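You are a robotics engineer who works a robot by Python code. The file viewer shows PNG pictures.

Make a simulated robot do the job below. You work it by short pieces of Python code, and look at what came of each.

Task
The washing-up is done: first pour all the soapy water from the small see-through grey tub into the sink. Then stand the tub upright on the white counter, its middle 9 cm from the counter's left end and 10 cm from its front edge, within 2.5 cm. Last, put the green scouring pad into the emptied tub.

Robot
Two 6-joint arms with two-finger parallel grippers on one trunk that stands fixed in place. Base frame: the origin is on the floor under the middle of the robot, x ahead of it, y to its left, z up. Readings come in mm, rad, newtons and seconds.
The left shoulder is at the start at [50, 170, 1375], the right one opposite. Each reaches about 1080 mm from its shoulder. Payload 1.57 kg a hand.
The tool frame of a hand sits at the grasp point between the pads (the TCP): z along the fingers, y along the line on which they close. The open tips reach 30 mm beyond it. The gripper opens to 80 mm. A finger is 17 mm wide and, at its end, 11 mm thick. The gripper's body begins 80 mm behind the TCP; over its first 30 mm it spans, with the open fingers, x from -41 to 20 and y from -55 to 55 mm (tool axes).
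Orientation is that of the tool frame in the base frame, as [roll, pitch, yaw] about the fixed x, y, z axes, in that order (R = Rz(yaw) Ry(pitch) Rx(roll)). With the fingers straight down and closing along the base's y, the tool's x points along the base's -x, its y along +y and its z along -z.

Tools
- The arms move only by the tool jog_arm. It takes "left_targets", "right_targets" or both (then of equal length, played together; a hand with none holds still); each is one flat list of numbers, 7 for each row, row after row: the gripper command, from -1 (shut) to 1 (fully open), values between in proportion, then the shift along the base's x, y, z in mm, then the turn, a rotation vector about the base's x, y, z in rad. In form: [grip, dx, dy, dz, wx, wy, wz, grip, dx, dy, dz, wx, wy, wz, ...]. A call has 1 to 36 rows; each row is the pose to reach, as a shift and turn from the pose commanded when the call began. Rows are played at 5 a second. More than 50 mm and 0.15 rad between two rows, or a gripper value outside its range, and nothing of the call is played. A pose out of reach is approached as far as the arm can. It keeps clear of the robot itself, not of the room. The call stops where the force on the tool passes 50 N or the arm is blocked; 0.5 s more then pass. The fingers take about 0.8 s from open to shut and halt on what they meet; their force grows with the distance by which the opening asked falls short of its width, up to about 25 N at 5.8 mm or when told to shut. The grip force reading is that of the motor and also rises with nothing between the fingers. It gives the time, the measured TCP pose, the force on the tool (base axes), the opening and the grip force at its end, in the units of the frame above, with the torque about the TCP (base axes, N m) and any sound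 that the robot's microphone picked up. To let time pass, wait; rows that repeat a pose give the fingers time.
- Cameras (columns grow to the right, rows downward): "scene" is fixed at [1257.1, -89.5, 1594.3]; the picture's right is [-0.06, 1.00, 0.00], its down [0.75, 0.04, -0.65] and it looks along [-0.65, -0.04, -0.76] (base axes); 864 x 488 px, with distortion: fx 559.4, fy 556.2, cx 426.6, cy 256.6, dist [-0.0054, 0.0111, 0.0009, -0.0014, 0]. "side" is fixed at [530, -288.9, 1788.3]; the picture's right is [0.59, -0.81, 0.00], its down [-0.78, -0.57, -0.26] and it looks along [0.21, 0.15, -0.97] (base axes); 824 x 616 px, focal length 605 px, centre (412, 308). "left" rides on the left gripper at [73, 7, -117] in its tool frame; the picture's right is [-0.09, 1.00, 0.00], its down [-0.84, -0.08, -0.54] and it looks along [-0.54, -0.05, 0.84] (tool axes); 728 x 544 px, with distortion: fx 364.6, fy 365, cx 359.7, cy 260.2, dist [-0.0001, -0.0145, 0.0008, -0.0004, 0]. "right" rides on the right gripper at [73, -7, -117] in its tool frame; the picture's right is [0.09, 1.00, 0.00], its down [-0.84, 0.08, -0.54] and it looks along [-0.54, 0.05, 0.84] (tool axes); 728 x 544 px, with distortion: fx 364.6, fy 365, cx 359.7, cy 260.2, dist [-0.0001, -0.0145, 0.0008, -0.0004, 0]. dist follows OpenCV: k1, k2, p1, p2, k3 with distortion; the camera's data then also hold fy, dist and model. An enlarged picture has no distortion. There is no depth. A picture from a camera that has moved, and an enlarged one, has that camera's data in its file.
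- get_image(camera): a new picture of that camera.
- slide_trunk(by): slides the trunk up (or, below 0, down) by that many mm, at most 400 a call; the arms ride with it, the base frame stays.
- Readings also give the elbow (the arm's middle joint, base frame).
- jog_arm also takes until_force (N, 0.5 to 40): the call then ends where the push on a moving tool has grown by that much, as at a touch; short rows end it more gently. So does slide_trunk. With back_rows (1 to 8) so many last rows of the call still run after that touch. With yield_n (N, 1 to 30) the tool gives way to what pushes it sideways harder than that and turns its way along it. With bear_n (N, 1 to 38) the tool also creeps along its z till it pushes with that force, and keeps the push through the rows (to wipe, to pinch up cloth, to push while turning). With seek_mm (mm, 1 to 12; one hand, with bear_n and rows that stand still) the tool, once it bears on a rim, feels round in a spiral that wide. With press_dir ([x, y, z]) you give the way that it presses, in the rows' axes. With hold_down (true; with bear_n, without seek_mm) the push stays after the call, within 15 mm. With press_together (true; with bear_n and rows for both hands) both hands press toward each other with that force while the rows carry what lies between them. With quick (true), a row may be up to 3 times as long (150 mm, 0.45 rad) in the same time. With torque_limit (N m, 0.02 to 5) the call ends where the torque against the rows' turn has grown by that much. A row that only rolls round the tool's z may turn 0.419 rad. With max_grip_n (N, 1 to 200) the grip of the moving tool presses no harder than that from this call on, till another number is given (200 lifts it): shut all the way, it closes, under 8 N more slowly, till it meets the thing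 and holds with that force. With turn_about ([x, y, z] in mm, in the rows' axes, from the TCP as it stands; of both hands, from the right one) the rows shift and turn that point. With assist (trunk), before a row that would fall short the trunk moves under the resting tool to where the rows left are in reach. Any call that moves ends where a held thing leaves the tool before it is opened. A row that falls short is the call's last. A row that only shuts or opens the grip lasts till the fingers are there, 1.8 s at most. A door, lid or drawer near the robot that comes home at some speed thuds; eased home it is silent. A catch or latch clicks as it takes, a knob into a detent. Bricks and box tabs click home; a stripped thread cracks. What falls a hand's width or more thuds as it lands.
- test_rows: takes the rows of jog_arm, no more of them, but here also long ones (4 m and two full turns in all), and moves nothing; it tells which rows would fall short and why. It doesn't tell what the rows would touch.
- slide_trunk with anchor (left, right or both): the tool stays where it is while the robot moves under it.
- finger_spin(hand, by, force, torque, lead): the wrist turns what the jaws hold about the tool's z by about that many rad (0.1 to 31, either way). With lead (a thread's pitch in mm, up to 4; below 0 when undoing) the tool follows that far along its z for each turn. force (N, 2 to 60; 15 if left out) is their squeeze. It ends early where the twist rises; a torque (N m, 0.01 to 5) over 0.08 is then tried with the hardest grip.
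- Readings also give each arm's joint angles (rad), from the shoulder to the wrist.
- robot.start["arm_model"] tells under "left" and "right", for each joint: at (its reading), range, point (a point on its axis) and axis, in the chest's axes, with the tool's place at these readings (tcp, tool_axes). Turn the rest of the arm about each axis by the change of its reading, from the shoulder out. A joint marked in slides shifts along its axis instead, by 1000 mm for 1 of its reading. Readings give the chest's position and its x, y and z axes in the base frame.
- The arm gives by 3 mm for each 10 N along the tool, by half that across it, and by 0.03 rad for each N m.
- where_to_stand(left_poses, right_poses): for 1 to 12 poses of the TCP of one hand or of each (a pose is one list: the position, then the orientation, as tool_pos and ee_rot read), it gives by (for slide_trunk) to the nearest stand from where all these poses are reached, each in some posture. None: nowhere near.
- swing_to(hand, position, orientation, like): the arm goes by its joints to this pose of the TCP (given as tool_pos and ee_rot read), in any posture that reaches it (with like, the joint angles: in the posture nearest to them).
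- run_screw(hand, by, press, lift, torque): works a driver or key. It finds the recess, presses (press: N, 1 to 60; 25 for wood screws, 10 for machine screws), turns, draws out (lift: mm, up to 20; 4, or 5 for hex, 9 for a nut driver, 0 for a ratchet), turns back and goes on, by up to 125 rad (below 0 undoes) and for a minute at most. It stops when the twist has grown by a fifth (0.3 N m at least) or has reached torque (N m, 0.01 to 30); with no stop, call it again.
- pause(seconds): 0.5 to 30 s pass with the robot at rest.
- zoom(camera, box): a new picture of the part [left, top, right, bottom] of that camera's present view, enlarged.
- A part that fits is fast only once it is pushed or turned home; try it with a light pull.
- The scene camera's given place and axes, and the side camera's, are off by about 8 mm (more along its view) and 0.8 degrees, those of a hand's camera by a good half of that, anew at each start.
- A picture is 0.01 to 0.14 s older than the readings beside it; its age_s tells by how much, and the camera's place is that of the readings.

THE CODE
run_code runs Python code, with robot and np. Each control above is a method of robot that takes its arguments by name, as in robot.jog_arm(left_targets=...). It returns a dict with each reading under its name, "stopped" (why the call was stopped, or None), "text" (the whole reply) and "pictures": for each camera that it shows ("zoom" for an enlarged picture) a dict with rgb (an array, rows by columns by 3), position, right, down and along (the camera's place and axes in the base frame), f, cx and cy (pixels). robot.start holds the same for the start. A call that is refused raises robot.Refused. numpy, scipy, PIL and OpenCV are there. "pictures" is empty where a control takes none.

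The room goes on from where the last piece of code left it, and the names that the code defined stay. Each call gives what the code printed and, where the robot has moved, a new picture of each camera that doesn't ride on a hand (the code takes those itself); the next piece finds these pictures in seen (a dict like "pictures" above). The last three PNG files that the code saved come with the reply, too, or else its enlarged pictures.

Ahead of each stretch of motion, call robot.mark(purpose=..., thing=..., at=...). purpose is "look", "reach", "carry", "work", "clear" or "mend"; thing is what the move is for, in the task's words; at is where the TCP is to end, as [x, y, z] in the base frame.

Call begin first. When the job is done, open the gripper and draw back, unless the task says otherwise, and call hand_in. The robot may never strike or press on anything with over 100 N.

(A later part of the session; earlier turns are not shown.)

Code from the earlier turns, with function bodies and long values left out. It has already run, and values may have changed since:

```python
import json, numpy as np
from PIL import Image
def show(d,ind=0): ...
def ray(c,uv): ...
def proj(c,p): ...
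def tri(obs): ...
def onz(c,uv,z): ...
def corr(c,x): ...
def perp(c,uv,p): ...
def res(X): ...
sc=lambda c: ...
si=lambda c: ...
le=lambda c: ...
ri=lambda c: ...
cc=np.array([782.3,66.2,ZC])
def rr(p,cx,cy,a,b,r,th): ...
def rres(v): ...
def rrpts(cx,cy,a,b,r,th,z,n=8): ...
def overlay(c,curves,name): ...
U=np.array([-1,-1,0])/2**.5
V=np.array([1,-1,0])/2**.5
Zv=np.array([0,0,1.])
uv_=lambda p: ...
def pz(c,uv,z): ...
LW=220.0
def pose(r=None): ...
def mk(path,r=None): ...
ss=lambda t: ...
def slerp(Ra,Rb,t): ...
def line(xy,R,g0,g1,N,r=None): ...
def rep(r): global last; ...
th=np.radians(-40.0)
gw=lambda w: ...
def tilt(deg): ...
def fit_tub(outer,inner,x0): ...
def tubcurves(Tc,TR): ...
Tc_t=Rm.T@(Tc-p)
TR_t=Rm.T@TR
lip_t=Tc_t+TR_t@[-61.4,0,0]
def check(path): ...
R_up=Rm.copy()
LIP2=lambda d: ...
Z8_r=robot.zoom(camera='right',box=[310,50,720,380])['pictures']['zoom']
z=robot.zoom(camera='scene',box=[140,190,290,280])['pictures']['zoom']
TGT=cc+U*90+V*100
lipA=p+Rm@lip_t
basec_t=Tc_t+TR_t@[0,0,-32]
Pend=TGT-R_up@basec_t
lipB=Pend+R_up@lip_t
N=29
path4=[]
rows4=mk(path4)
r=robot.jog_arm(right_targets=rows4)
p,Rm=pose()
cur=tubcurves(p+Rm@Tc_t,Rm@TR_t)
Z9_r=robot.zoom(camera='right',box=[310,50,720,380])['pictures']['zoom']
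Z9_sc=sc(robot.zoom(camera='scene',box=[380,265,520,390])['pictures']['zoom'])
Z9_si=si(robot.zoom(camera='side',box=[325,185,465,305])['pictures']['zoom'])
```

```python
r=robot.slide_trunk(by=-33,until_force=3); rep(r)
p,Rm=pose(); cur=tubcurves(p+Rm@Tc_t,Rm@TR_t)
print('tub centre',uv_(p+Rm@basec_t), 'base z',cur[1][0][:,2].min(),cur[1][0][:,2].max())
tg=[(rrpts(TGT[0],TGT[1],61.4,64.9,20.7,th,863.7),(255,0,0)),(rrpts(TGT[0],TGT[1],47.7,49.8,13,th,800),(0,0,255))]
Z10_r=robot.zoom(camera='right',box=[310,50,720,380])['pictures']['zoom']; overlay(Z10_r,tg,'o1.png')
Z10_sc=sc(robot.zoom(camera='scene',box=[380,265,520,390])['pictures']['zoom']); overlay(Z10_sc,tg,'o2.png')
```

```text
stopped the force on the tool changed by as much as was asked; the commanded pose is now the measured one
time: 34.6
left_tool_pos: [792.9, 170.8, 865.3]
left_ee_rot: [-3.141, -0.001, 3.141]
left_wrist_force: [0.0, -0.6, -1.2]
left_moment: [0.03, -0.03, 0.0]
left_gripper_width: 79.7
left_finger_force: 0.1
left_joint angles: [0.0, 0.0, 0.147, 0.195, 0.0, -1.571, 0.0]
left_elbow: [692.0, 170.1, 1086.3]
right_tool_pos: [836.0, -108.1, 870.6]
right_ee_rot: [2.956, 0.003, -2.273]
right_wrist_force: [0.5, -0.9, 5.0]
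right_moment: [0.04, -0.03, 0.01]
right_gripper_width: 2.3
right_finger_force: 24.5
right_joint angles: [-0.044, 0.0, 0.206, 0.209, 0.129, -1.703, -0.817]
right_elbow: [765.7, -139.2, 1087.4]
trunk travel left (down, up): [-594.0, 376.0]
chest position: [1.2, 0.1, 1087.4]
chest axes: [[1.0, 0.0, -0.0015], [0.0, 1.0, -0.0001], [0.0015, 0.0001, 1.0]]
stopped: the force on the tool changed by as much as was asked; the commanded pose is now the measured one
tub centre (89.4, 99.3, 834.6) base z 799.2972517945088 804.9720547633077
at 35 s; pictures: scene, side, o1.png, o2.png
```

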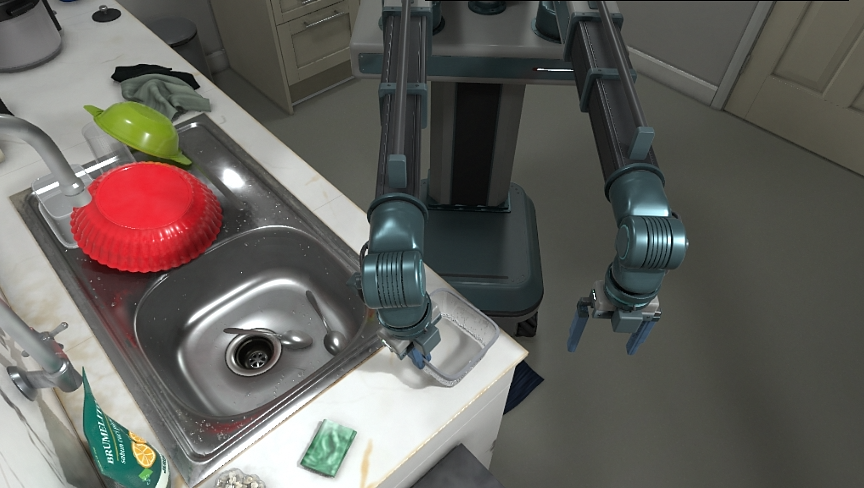

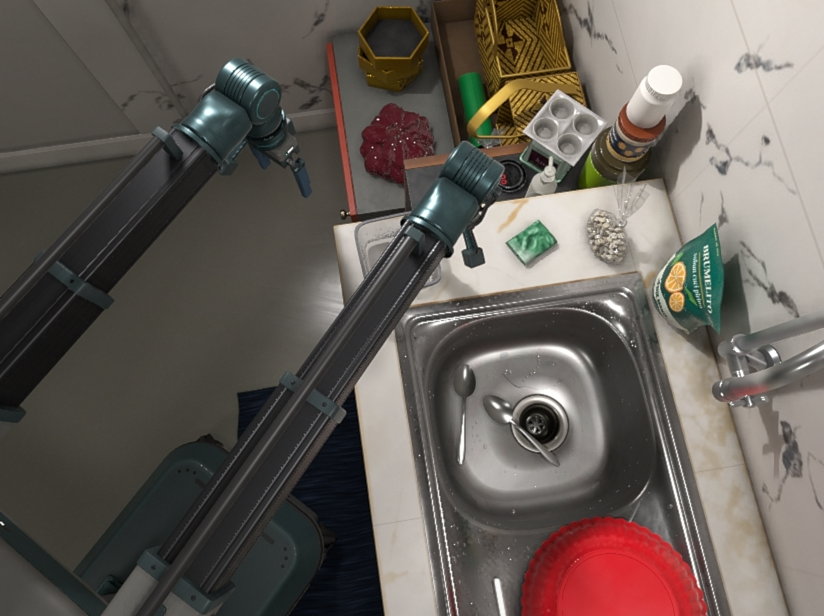

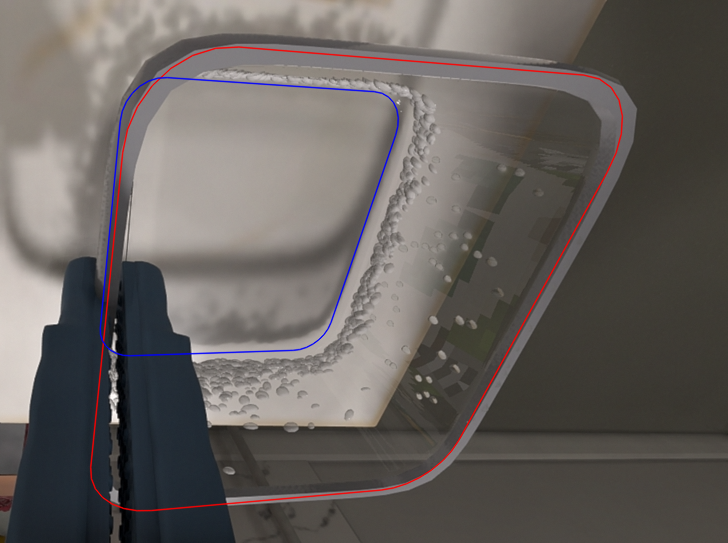

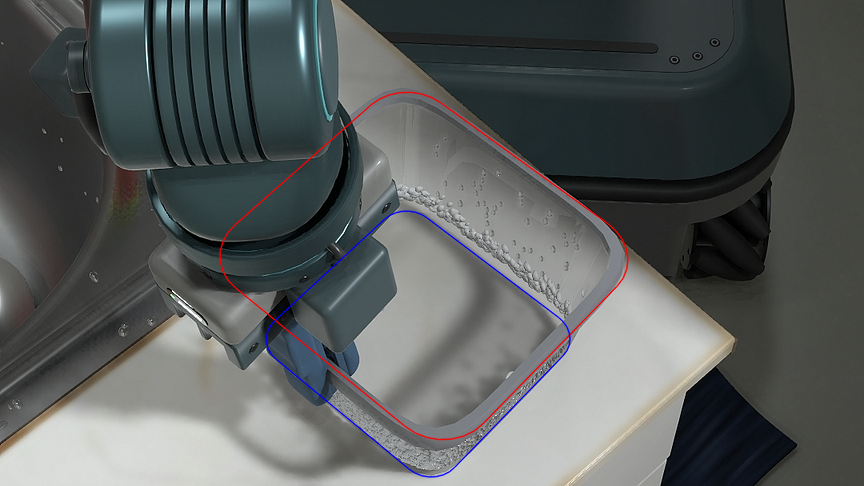

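```python
p,Rm=pose()
robot.mark(purpose='clear',thing='small see-through grey tub',at=[float(p[0]),float(p[1]),float(p[2]+42)])
r=robot.jog_arm(right_targets=[gw(76),0,0,0,0,0,0]); last=r; print(r['stopped'],r['right_gripper_width'],r['right_wrist_force'])
assert r['right_gripper_width']>60
r=robot.slide_trunk(by=42); last=r; print(r['stopped'],r['right_tool_pos'],r['right_wrist_force'])
H11=robot.get_image(camera='right')['pictures']['right']; overlay(H11,tg,'h11.png')
def padR(yawdeg,tiltdeg=6.5):
    L=np.array([np.cos(np.radians(yawdeg)),np.sin(np.radians(yawdeg)),0]); y=np.cross(Zv,L)
    z=-Zv*np.cos(np.radians(tiltdeg))+L*np.sin(np.radians(tiltdeg)); return np.column_stack([np.cross(y,z),y,z])
PADC=np.array([957.3,-232.3,806.0]); RP=padR(-17.5); PP=PADC-RP[:,2]*26.3
rows5=mk(line(PP,RP,gw(76),gw(76),13)); t=robot.test_rows(right_targets=rows5)['text']; print(PP,t)
if 'every row' in t:
    robot.mark(purpose='reach',thing='green scouring pad',at=[float(v) for v in PP])
    r=robot.jog_arm(right_targets=rows5); rep(r)
    H12=robot.get_image(camera='right')['pictures']['right']
    padc=[(np.array([[931,-199.2,810],[998,-218,810],[984,-268,805],[916,-246,805]]),(255,0,0))]
    overlay(H12,padc,'h12.png')
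    Z12_si=si(robot.zoom(camera='side',box=[325,185,465,325])['pictures']['zoom'])
    Z12_sc=sc(robot.zoom(camera='scene',box=[380,275,520,400])['pictures']['zoom']); overlay(Z12_sc,tg,'o2.png')
```

```text
None 76.1 [-0.1, -0.8, 0.0]
None [836.1, -107.8, 911.5] [0.1, -0.6, 1.0]
rows 13 max step 19.7 mm 0.138 rad
[ 954.461 -231.405  832.131] right hand would fall short: row 12, 13 (row 12: joint 2, 3 at its end (1 is at the shoulder); short by 10.0 mm and 0.052 rad; no clear posture reaches the last pose from here; with assist the robot looks for a place from which the rows are in reach)
at 37 s; pictures: scene, side, h11.png
```

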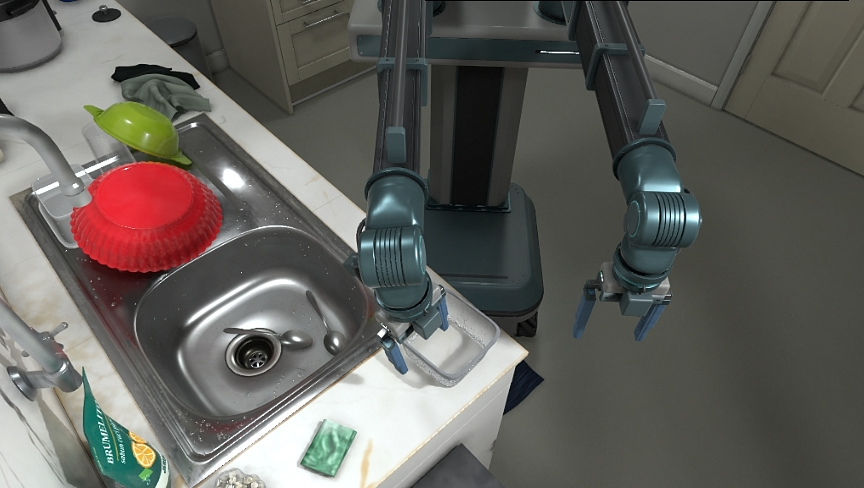

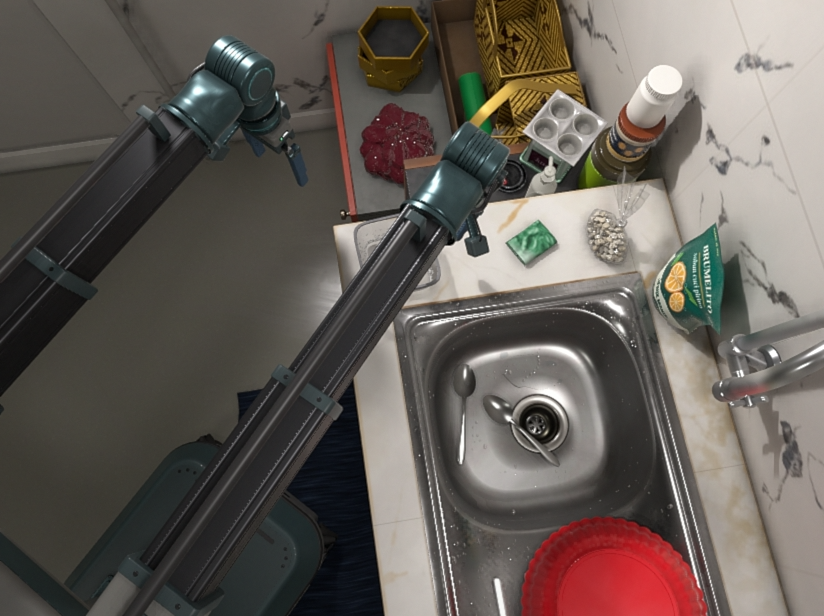

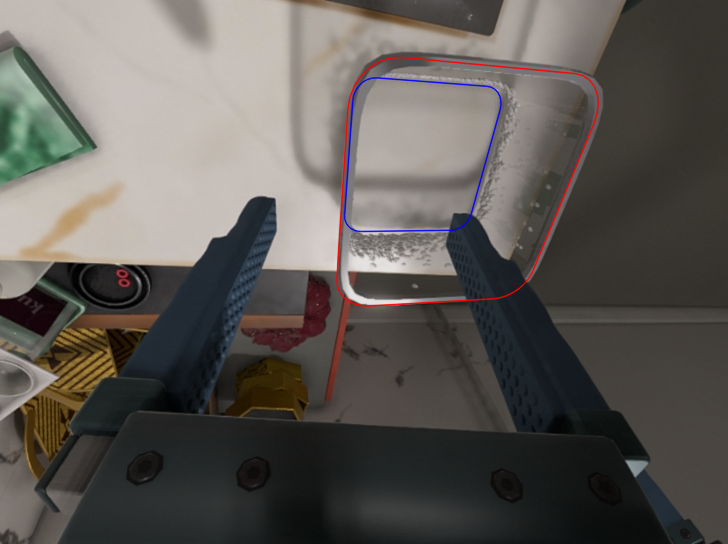

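```python
for TL in (12,13.5,15,17):
    RP=padR(-17.5,TL); PP=PADC-RP[:,2]*25.5
    rows5=mk(line(PP,RP,gw(76),gw(76),14)); t=robot.test_rows(right_targets=rows5)['text']; print(TL,PP,t)
    if 'every row' in t: break
if 'every row' in t:
    robot.mark(purpose='reach',thing='green scouring pad',at=[float(v) for v in PP])
    r=robot.jog_arm(right_targets=rows5); rep(r)
    H12=robot.get_image(camera='right')['pictures']['right']
    padc=[(np.array([[931,-199.2,810],[998,-218,810],[984,-268,805],[916,-246,805]]),(255,0,0))]
    p,Rm=pose(); dz=PP[2]-p[2]
    fing=[(np.array([[sx*8.5,sy*y,30] for sx,y in((1,38),(1,49),(-1,49),(-1,38))])@Rm.T+p+[0,0,dz],(0,0,255)) for sy in(1,-1)]
    overlay(H12,padc+fing,'h12.png')
    Z12_si=si(robot.zoom(camera='side',box=[325,185,465,325])['pictures']['zoom']); overlay(Z12_si,tg,'o1.png')
    Z12_sc=sc(robot.zoom(camera='scene',box=[380,275,520,400])['pictures']['zoom']); overlay(Z12_sc,tg,'o2.png')
```

```text
rows 14 max step 18.0 mm 0.130 rad
12 [ 952.244 -230.706  830.943] every row is in reach
stopped None
time: 40.6
left_tool_pos: [793.6, 169.9, 907.4]
left_ee_rot: [-3.141, -0.001, 3.141]
left_wrist_force: [0.7, 0.3, -0.4]
left_moment: [0.02, 0.0, 0.01]
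left_gripper_width: 79.7
left_finger_force: 0.1
left_joint angles: [0.0, 0.0, 0.147, 0.195, 0.0, -1.571, 0.0]
left_elbow: [692.0, 169.9, 1132.3]
right_tool_pos: [952.7, -232.2, 911.9]
right_ee_rot: [3.14, 0.207, 2.835]
right_wrist_force: [0.0, 0.3, 0.1]
right_moment: [-0.02, -0.02, 0.02]
right_gripper_width: 76.1
right_finger_force: 0.0
right_joint angles: [0.056, 0.0, 0.227, 0.23, -0.052, -1.368, 0.255]
right_elbow: [808.9, -211.4, 1131.7]
right joints allow a turn about the tool's z of: [2.618, -3.142]
trunk travel left (down, up): [-635.0, 335.0]
chest position: [2.0, -0.2, 1130.8]
chest axes: [[1.0, 0.0, -0.0019], [0.0, 1.0, 0.0001], [0.0019, -0.0001, 1.0]]
at 41 s; pictures: scene, side, h12.png, o1.png, o2.png
```

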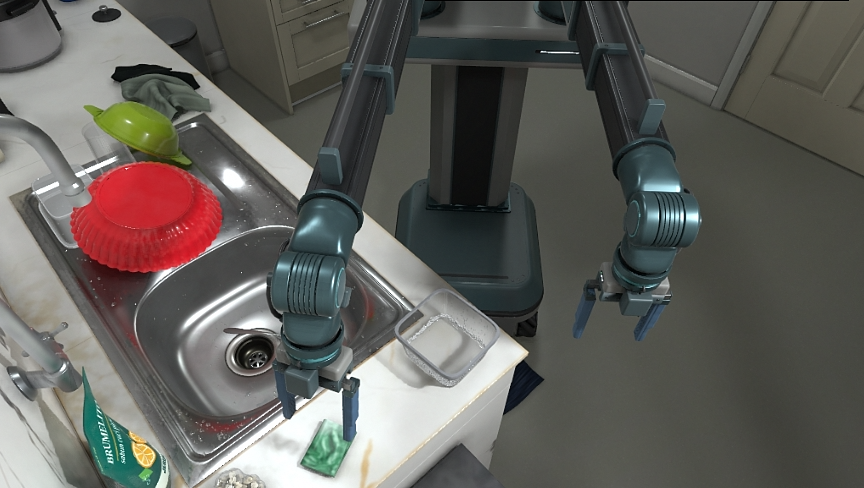

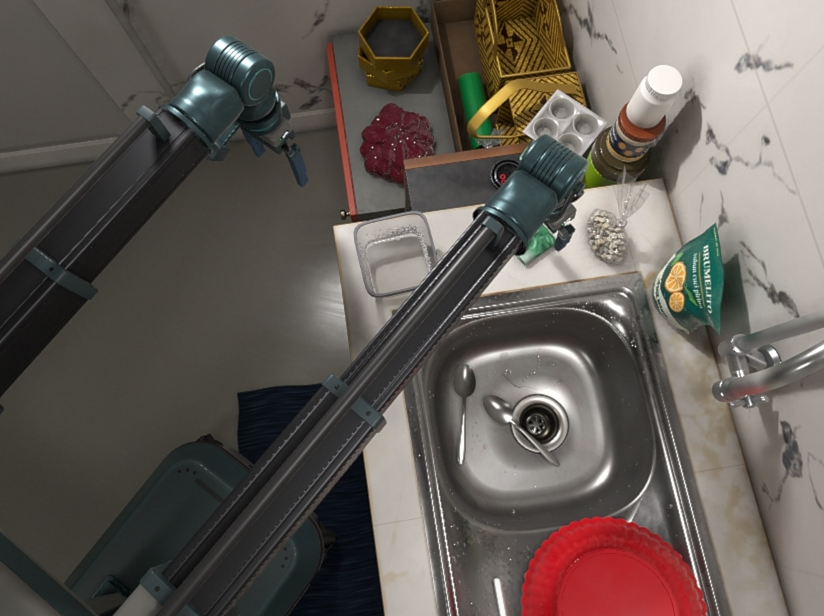

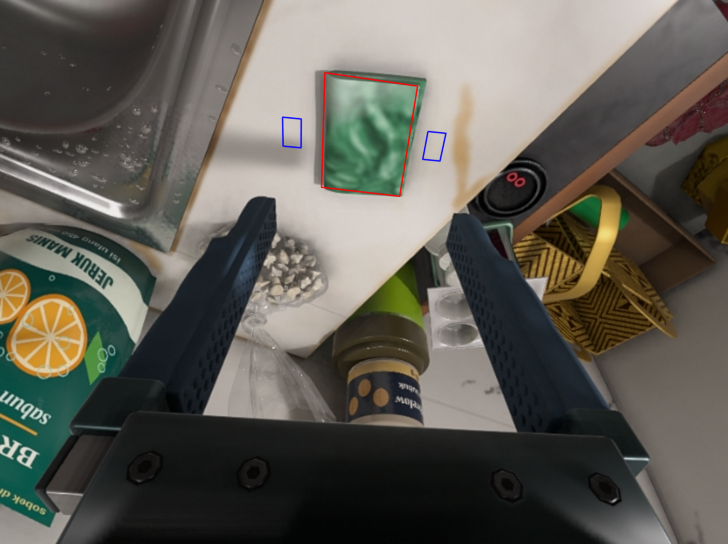

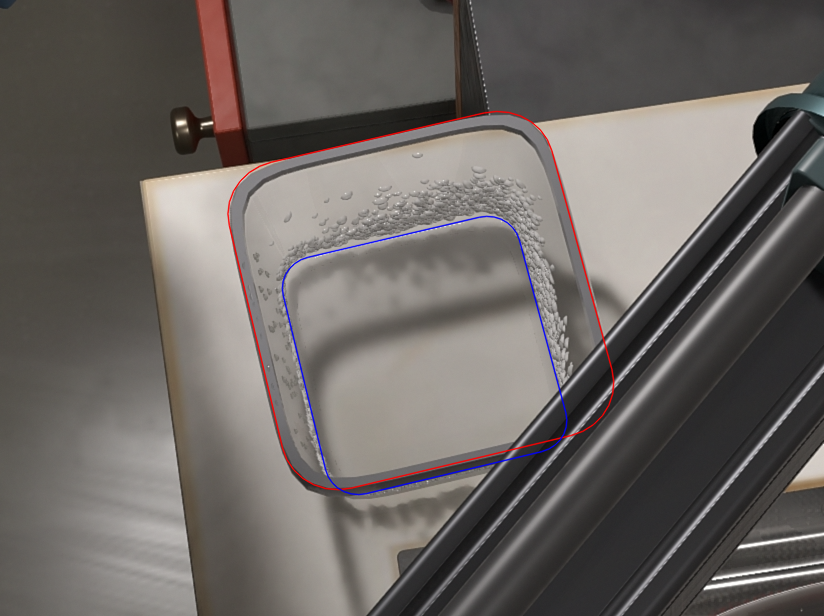

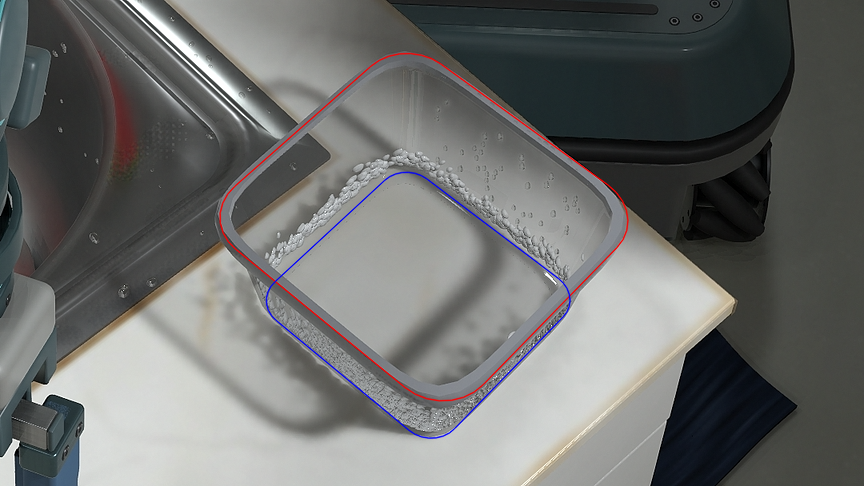

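```python
r=robot.slide_trunk(by=-79); rep(r)
H13=robot.get_image(camera='right')['pictures']['right']; overlay(H13,padc,'h13.png')
z=sc(robot.zoom(camera='scene',box=[265,395,395,488])['pictures']['zoom']); Image.fromarray(z['rgb']).save('z.png')
```

```text
stopped None
time: 42.1
left_tool_pos: [793.2, 169.7, 829.2]
left_ee_rot: [-3.141, -0.001, 3.141]
left_wrist_force: [-0.4, 0.1, 0.1]
left_moment: [0.01, 0.01, 0.0]
left_gripper_width: 79.7
left_finger_force: 0.1
left_joint angles: [0.0, 0.0, 0.147, 0.195, 0.0, -1.571, 0.0]
left_elbow: [691.4, 172.6, 1050.6]
right_tool_pos: [951.4, -231.0, 835.0]
right_ee_rot: [-3.141, 0.207, 2.839]
right_wrist_force: [-0.5, -0.8, -0.2]
right_moment: [-0.02, 0.0, 0.01]
right_gripper_width: 76.1
right_finger_force: 0.0
right_joint angles: [0.056, 0.0, 0.227, 0.23, -0.052, -1.368, 0.255]
right_elbow: [811.3, -207.6, 1052.3]
trunk travel left (down, up): [-556.0, 414.0]
chest position: [2.5, -0.2, 1051.2]
chest axes: [[1.0, 0.0, -0.0019], [0.0, 1.0, 0.0001], [0.0019, -0.0001, 1.0]]
at 42 s; pictures: scene, side, h13.png, z.png
```

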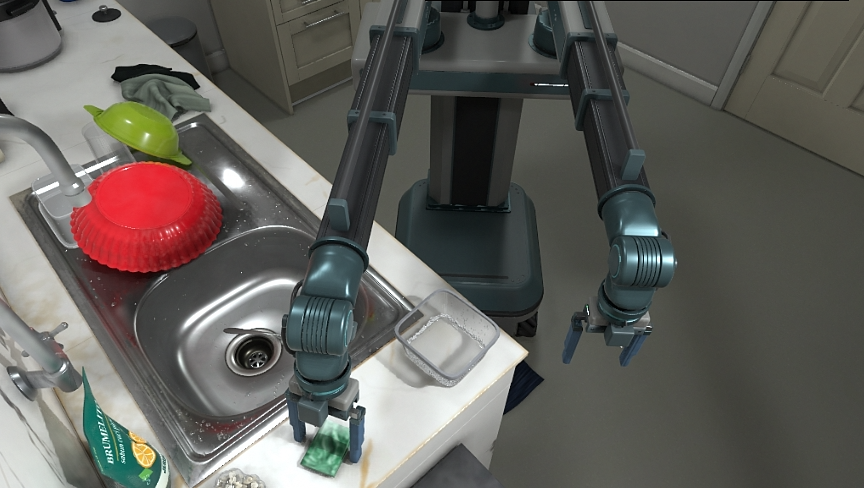

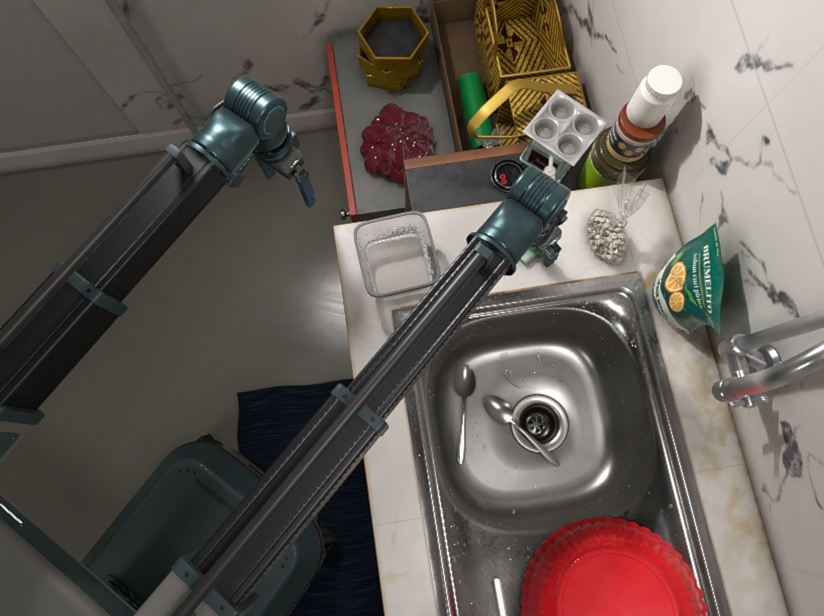

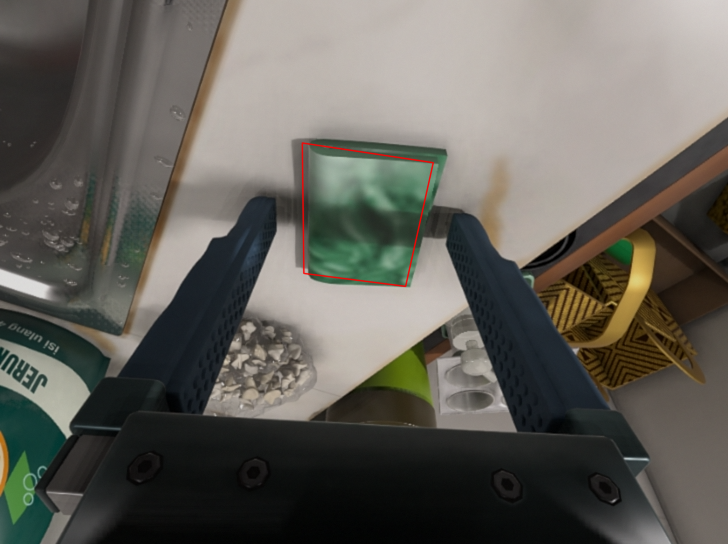

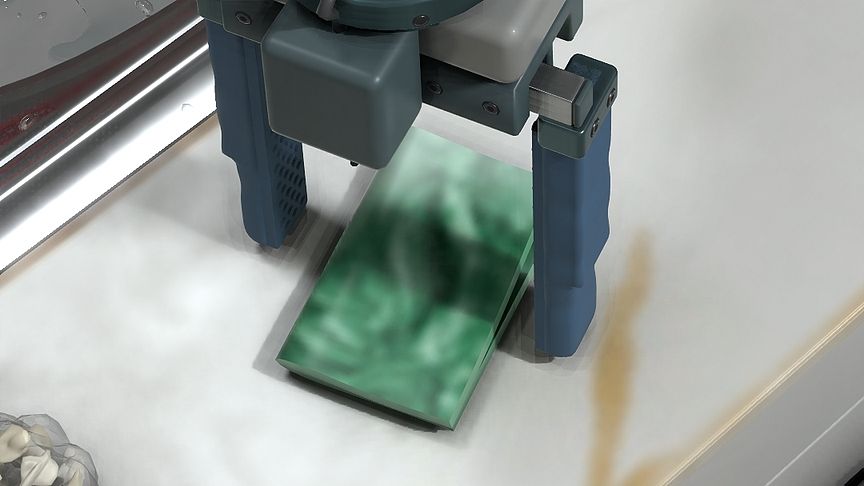

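```python
p,Rm=pose()
Z13=sc(robot.zoom(camera='scene',box=[285,420,375,480])['pictures']['zoom'])
f2=[(np.array([[sx*8.5,sy*y,30] for sx,y in((1,38),(1,49),(-1,49),(-1,38))])@Rm.T+p,(255,255,0)) for sy in(1,-1)]
overlay(Z13,f2+padc,'o1.png')
Z13r=robot.zoom(camera='right',box=[230,120,500,300])['pictures']['zoom']; overlay(Z13r,f2+padc,'o2.png')
print(f2[0][0])
```

```text
[[ 960.668 -194.103  803.871]
 [ 963.947 -183.603  803.865]
 [ 979.828 -188.561  807.359]
 [ 976.549 -199.061  807.365]]
at 42 s; pictures: o1.png, o2.png
```

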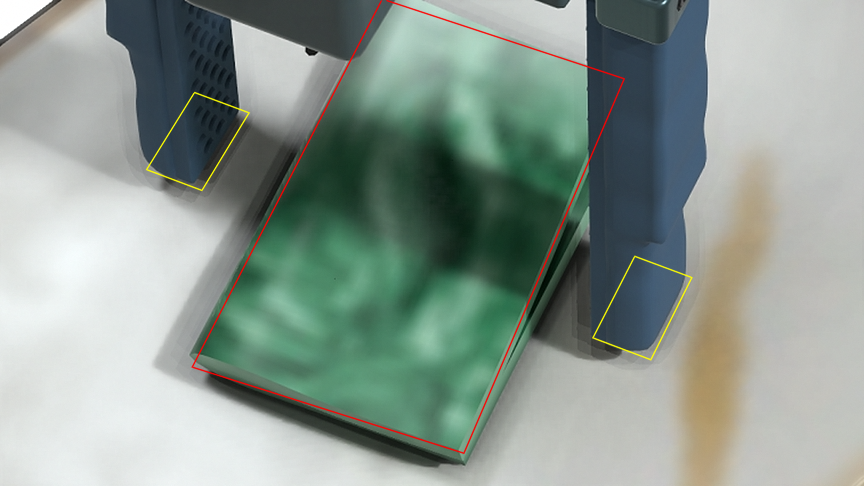

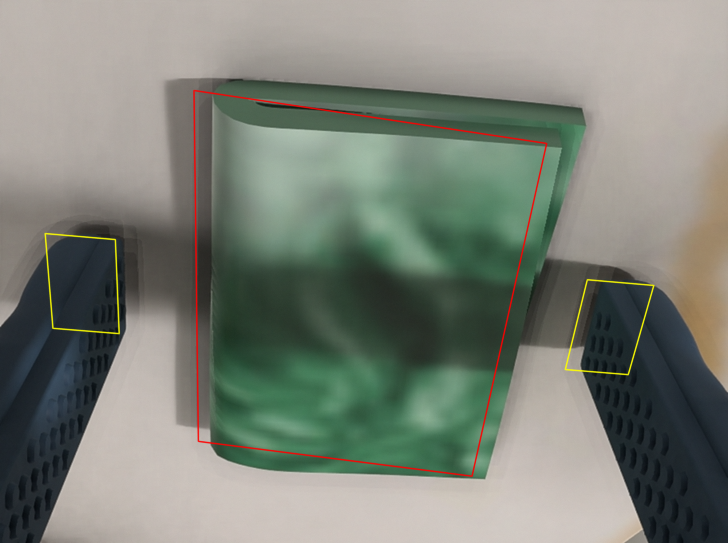

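```python
r=robot.slide_trunk(by=-3,until_force=3); last=r; print(r['stopped'],r['right_tool_pos'],r['right_wrist_force'])
r=robot.jog_arm(right_targets=[-1,0,0,0,0,0,0],max_grip_n=12); rep(r)
Z14r=robot.zoom(camera='right',box=[230,120,500,300])['pictures']['zoom']; Image.fromarray(Z14r['rgb']).save('o2.png')
Z14=sc(robot.zoom(camera='scene',box=[285,420,375,480])['pictures']['zoom']); Image.fromarray(Z14['rgb']).save('o1.png')
```

```text
the force on the tool changed by as much as was asked; the commanded pose is now the measured one [951.4, -230.3, 831.1] [-0.2, -0.3, 4.1]
stopped None
time: 48.4
left_tool_pos: [793.8, 172.2, 826.9]
left_ee_rot: [-3.141, -0.001, 3.141]
left_wrist_force: [-0.3, 0.5, 0.4]
left_mean force: [-0.01, 0.02, -0.02]
left_moment: [-0.01, 0.03, -0.03]
left_gripper_width: 79.7
left_finger_force: 0.0
left_joint angles: [0.002, 0.0, 0.147, 0.195, 0.0, -1.571, -0.002]
left_elbow: [691.7, 172.4, 1044.9]
right_tool_pos: [951.1, -230.7, 831.1]
right_ee_rot: [-3.139, 0.205, 2.839]
right_wrist_force: [-0.1, -2.2, 5.4]
right_mean force: [-0.53, -0.22, 5.48]
right_moment: [-0.08, 0.03, 0.01]
right_gripper_width: 9.5
right_finger_force: 11.3
right_joint angles: [0.056, 0.0, 0.229, 0.23, -0.052, -1.37, 0.253]
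right_elbow: [805.7, -211.8, 1048.4]
right joints allow a turn about the tool's z of: [2.618, -3.142]
trunk travel left (down, up): [-554.0, 416.0]
chest position: [2.0, 0.6, 1047.1]
chest axes: [[1.0, 0.0, -0.0014], [0.0, 1.0, 0.0], [0.0014, 0.0, 1.0]]
at 48 s; pictures: scene, side, o2.png, o1.png
```

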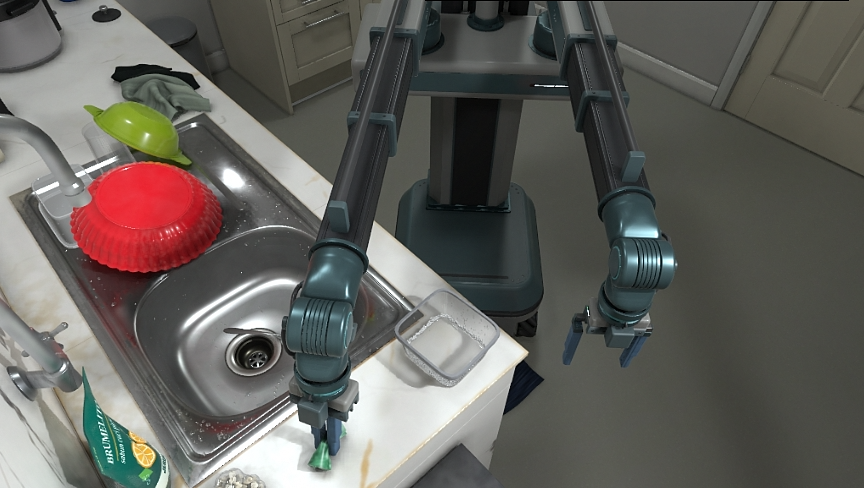

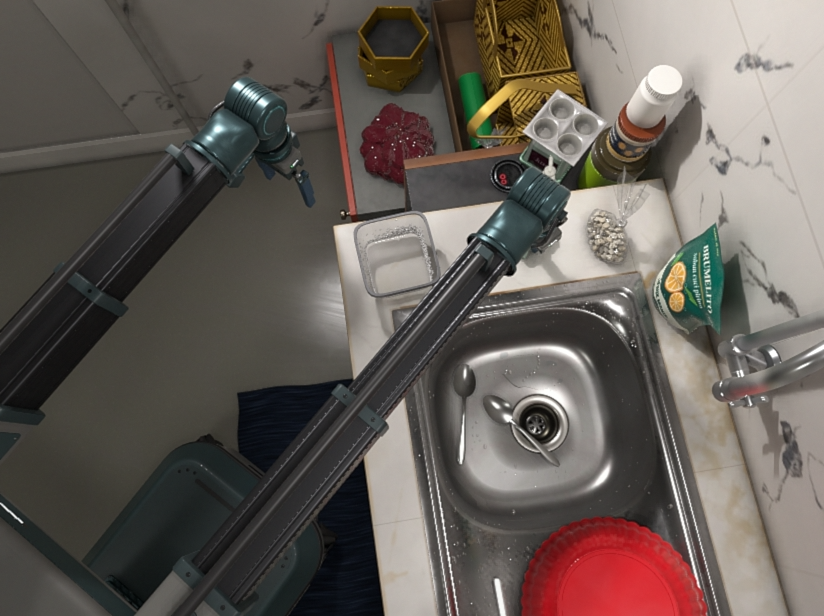

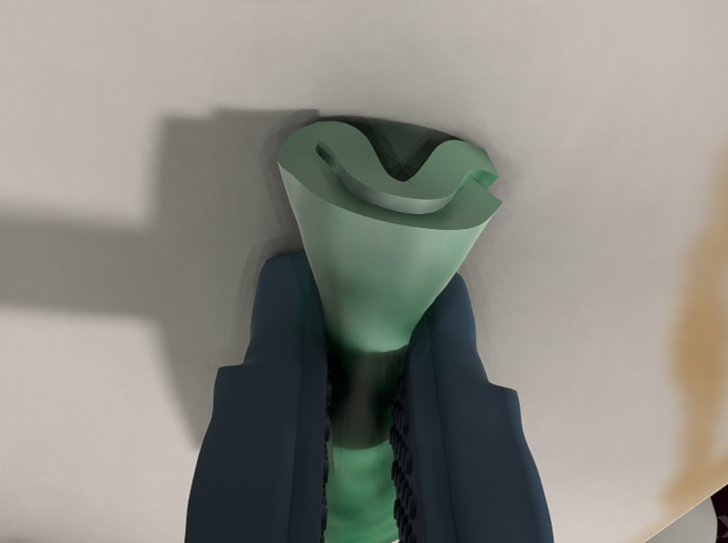

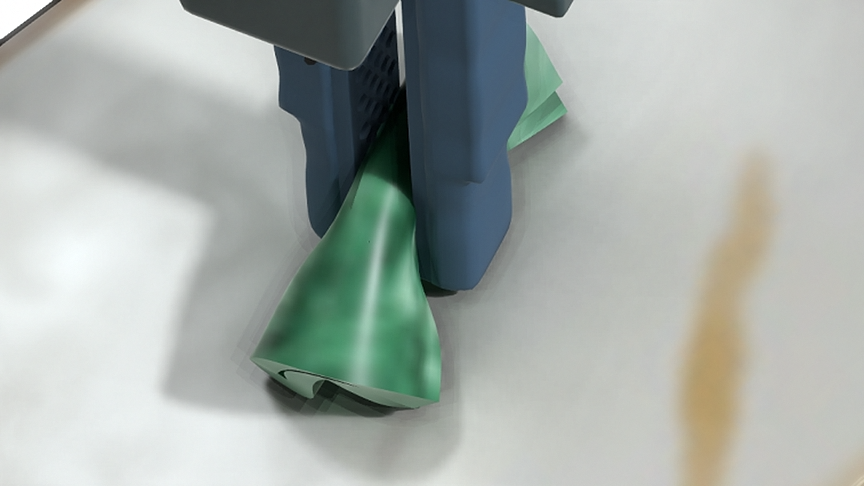

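```python
RD=padR(-40,12); TUBC=np.array([788.8,-68.4,0]); PD=TUBC+Zv*810-RD[:,2]*25.5
robot.mark(purpose='carry',thing='green scouring pad',at=[float(v) for v in PD])
r=robot.slide_trunk(by=92); rep(r)
Z15r=robot.zoom(camera='right',box=[230,120,500,300])['pictures']['zoom']; Image.fromarray(Z15r['rgb']).save('o2.png')
Z15=sc(robot.zoom(camera='scene',box=[255,385,395,480])['pictures']['zoom']); Image.fromarray(Z15['rgb']).save('o1.png')
```

```text
stopped None
time: 50.1
left_tool_pos: [794.0, 170.8, 918.2]
left_ee_rot: [-3.141, -0.001, 3.141]
left_wrist_force: [-0.4, 0.4, 0.0]
left_moment: [0.01, 0.0, 0.02]
left_gripper_width: 79.7
left_finger_force: 0.2
left_joint angles: [0.0, 0.0, 0.147, 0.195, 0.0, -1.571, 0.0]
left_elbow: [693.4, 170.1, 1141.7]
right_tool_pos: [952.7, -231.2, 922.3]
right_ee_rot: [-3.141, 0.205, 2.839]
right_wrist_force: [-0.7, -0.1, -0.7]
right_moment: [0.01, 0.02, 0.0]
right_gripper_width: 9.6
right_finger_force: 11.6
right_joint angles: [0.056, 0.0, 0.227, 0.23, -0.051, -1.368, 0.253]
right_elbow: [808.5, -209.8, 1142.0]
trunk travel left (down, up): [-646.0, 324.0]
chest position: [2.2, 0.2, 1139.9]
chest axes: [[1.0, 0.0, -0.0021], [0.0, 1.0, 0.0001], [0.0021, -0.0001, 1.0]]
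at 50 s; pictures: scene, side, o2.png, o1.png
```

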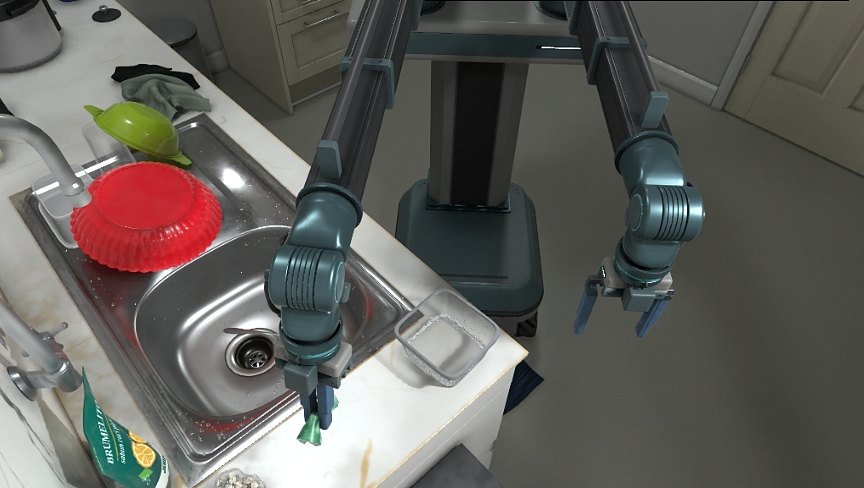

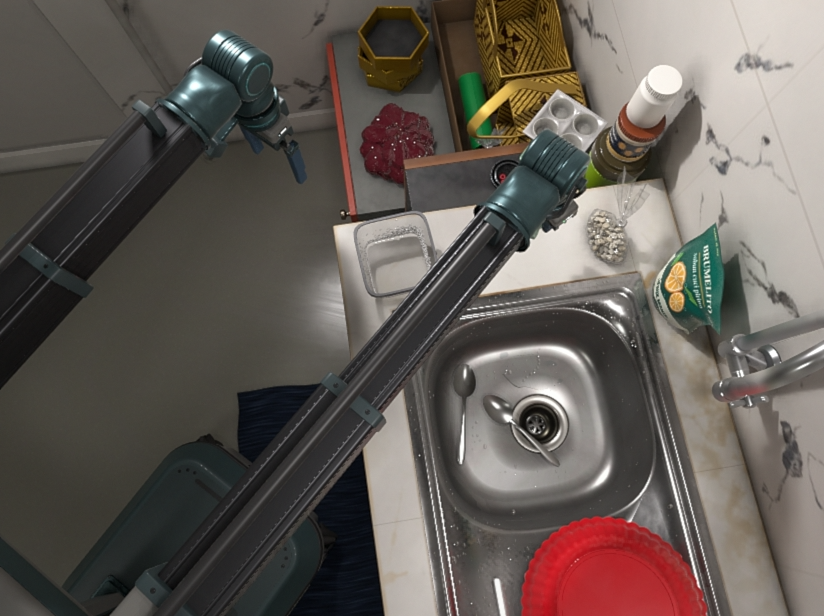

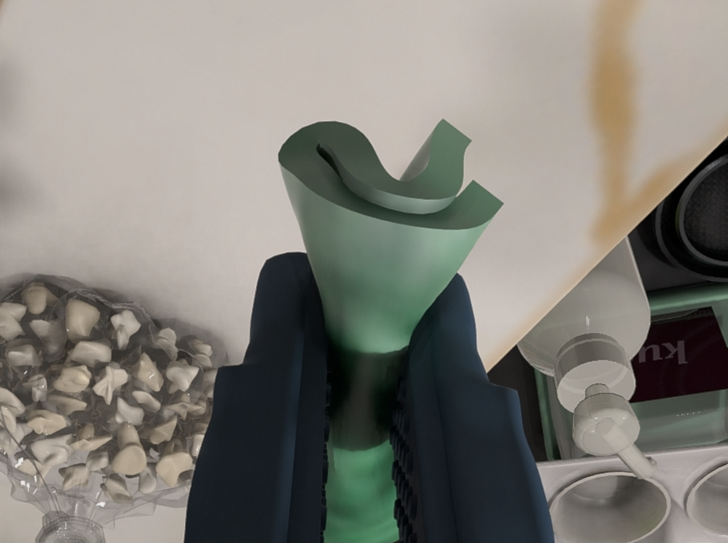

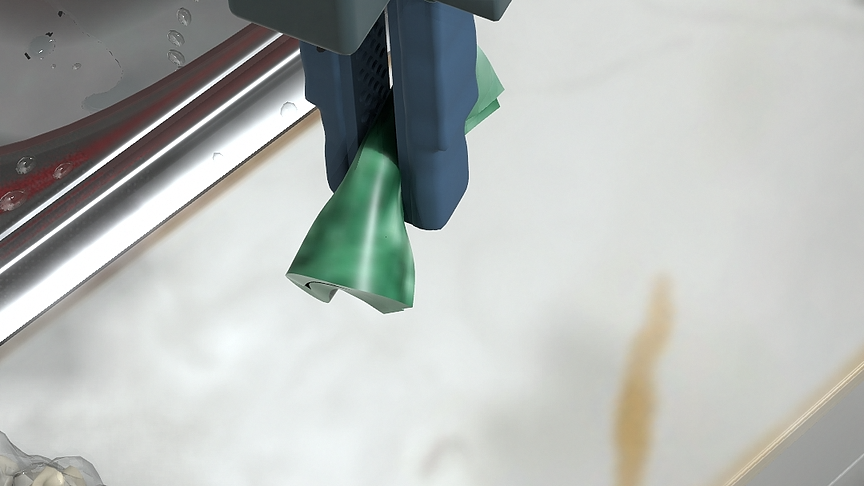

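```python
rows6=mk(line(PD,RD,-1,-1,10)); t=robot.test_rows(right_targets=rows6)['text']; print(t)
if 'every row' in t:
    r=robot.jog_arm(right_targets=rows6); rep(r)
    p,Rm=pose(); dz=836-p[2]
    fing=[(np.array([[sx*8.5,sy*y,30] for sx,y in((1,31),(1,42),(-1,42),(-1,31))])@Rm.T+p+[0,0,dz],(255,255,0)) for sy in(1,-1)]
    H16=robot.get_image(camera='right')['pictures']['right']; overlay(H16,tg+fing,'h16.png')
```

```text
rows 10 max step 35.0 mm 0.059 rad
every row is in reach
stopped None
time: 52.4
left_tool_pos: [793.8, 171.1, 918.5]
left_ee_rot: [-3.141, -0.001, 3.141]
left_wrist_force: [-0.4, -0.3, 0.3]
left_moment: [-0.02, -0.03, 0.0]
left_gripper_width: 79.7
left_finger_force: 0.1
left_joint angles: [0.0, 0.0, 0.147, 0.195, 0.0, -1.571, 0.0]
left_elbow: [693.4, 170.1, 1141.7]
right_tool_pos: [783.9, -64.9, 923.2]
right_ee_rot: [-3.138, 0.206, 2.442]
right_wrist_force: [-0.7, -0.6, -0.4]
right_moment: [0.05, -0.02, 0.08]
right_gripper_width: 9.5
right_finger_force: 11.6
right_joint angles: [-0.19, 0.0, 0.154, 0.157, -0.166, -1.442, 0.901]
right_elbow: [651.8, -54.0, 1138.2]
right joints allow a turn about the tool's z of: [2.094, -3.84]
trunk travel left (down, up): [-646.0, 324.0]
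chest position: [1.8, 0.6, 1140.0]
chest axes: [[1.0, 0.0, -0.0017], [0.0, 1.0, -0.0002], [0.0017, 0.0002, 1.0]]
at 52 s; pictures: scene, side, h16.png
```

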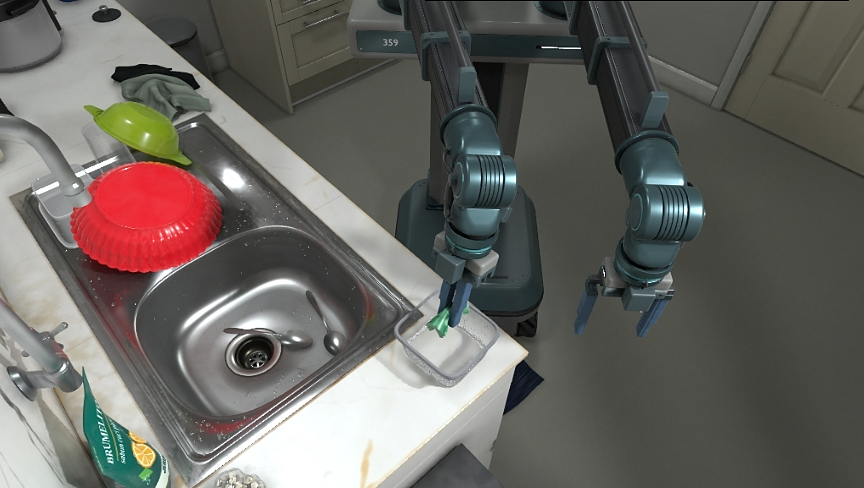

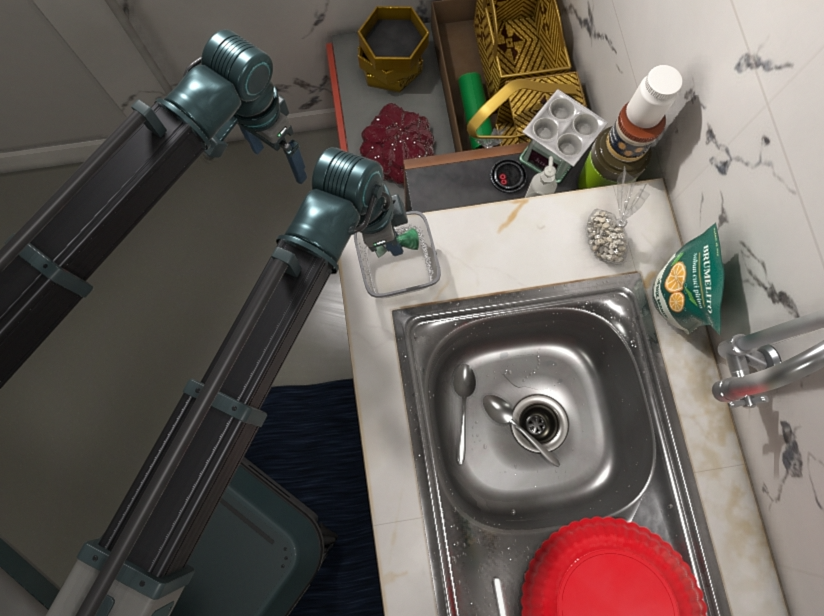

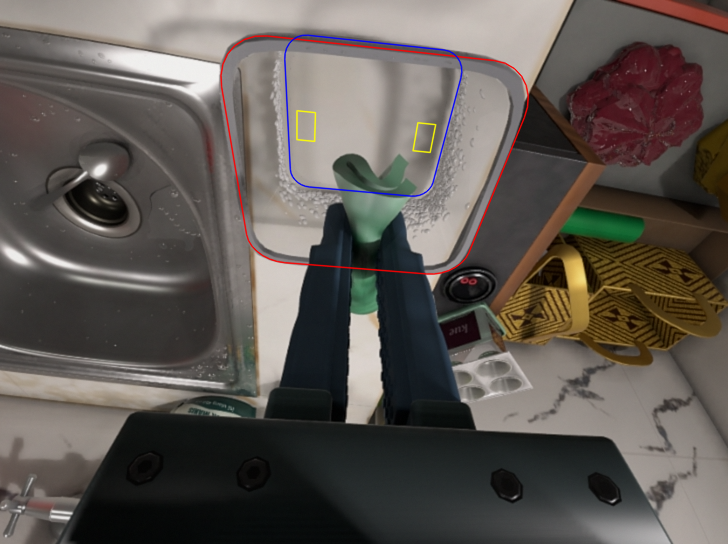

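```python
r=robot.slide_trunk(by=-85); last=r; print(r['stopped'],r['right_tool_pos'],r['right_wrist_force'],r['right_gripper_width'])
p,Rm=pose()
robot.mark(purpose='clear',thing='green scouring pad',at=[float(p[0]),float(p[1]),float(p[2]+170)])
r=robot.jog_arm(right_targets=[gw(64),0,0,0,0,0,0]); rep(r)
H17=robot.get_image(camera='right')['pictures']['right']; overlay(H17,tg,'h17.png')
Z17=sc(robot.zoom(camera='scene',box=[380,275,520,400])['pictures']['zoom']); overlay(Z17,tg,'o2.png')
```

```text
None [784.0, -64.6, 838.8] [0.7, -0.4, 1.2] 9.5
stopped None
time: 55.0
left_tool_pos: [793.7, 170.7, 833.4]
left_ee_rot: [-3.141, -0.001, 3.141]
left_wrist_force: [0.7, -0.2, -0.6]
left_mean force: [-0.19, 0.11, -0.04]
left_moment: [0.02, 0.0, 0.02]
left_gripper_width: 79.7
left_finger_force: 0.1
left_joint angles: [0.002, 0.0, 0.147, 0.195, 0.0, -1.571, -0.002]
left_elbow: [694.6, 169.5, 1057.0]
right_tool_pos: [784.6, -64.4, 838.1]
right_ee_rot: [3.14, 0.209, 2.442]
right_wrist_force: [0.7, 1.3, -1.1]
right_mean force: [0.27, -0.46, -0.08]
right_moment: [0.01, -0.01, 0.0]
right_gripper_width: 63.7
right_finger_force: 0.0
right_joint angles: [-0.19, 0.0, 0.154, 0.157, -0.164, -1.438, 0.901]
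right_elbow: [651.3, -54.3, 1057.1]
right joints allow a turn about the tool's z of: [2.094, -3.84]
trunk travel left (down, up): [-561.0, 409.0]
chest position: [1.1, 0.6, 1055.2]
chest axes: [[1.0, 0.0, -0.0017], [0.0, 1.0, -0.0002], [0.0017, 0.0002, 1.0]]
at 55 s; pictures: scene, side, h17.png, o2.png
```

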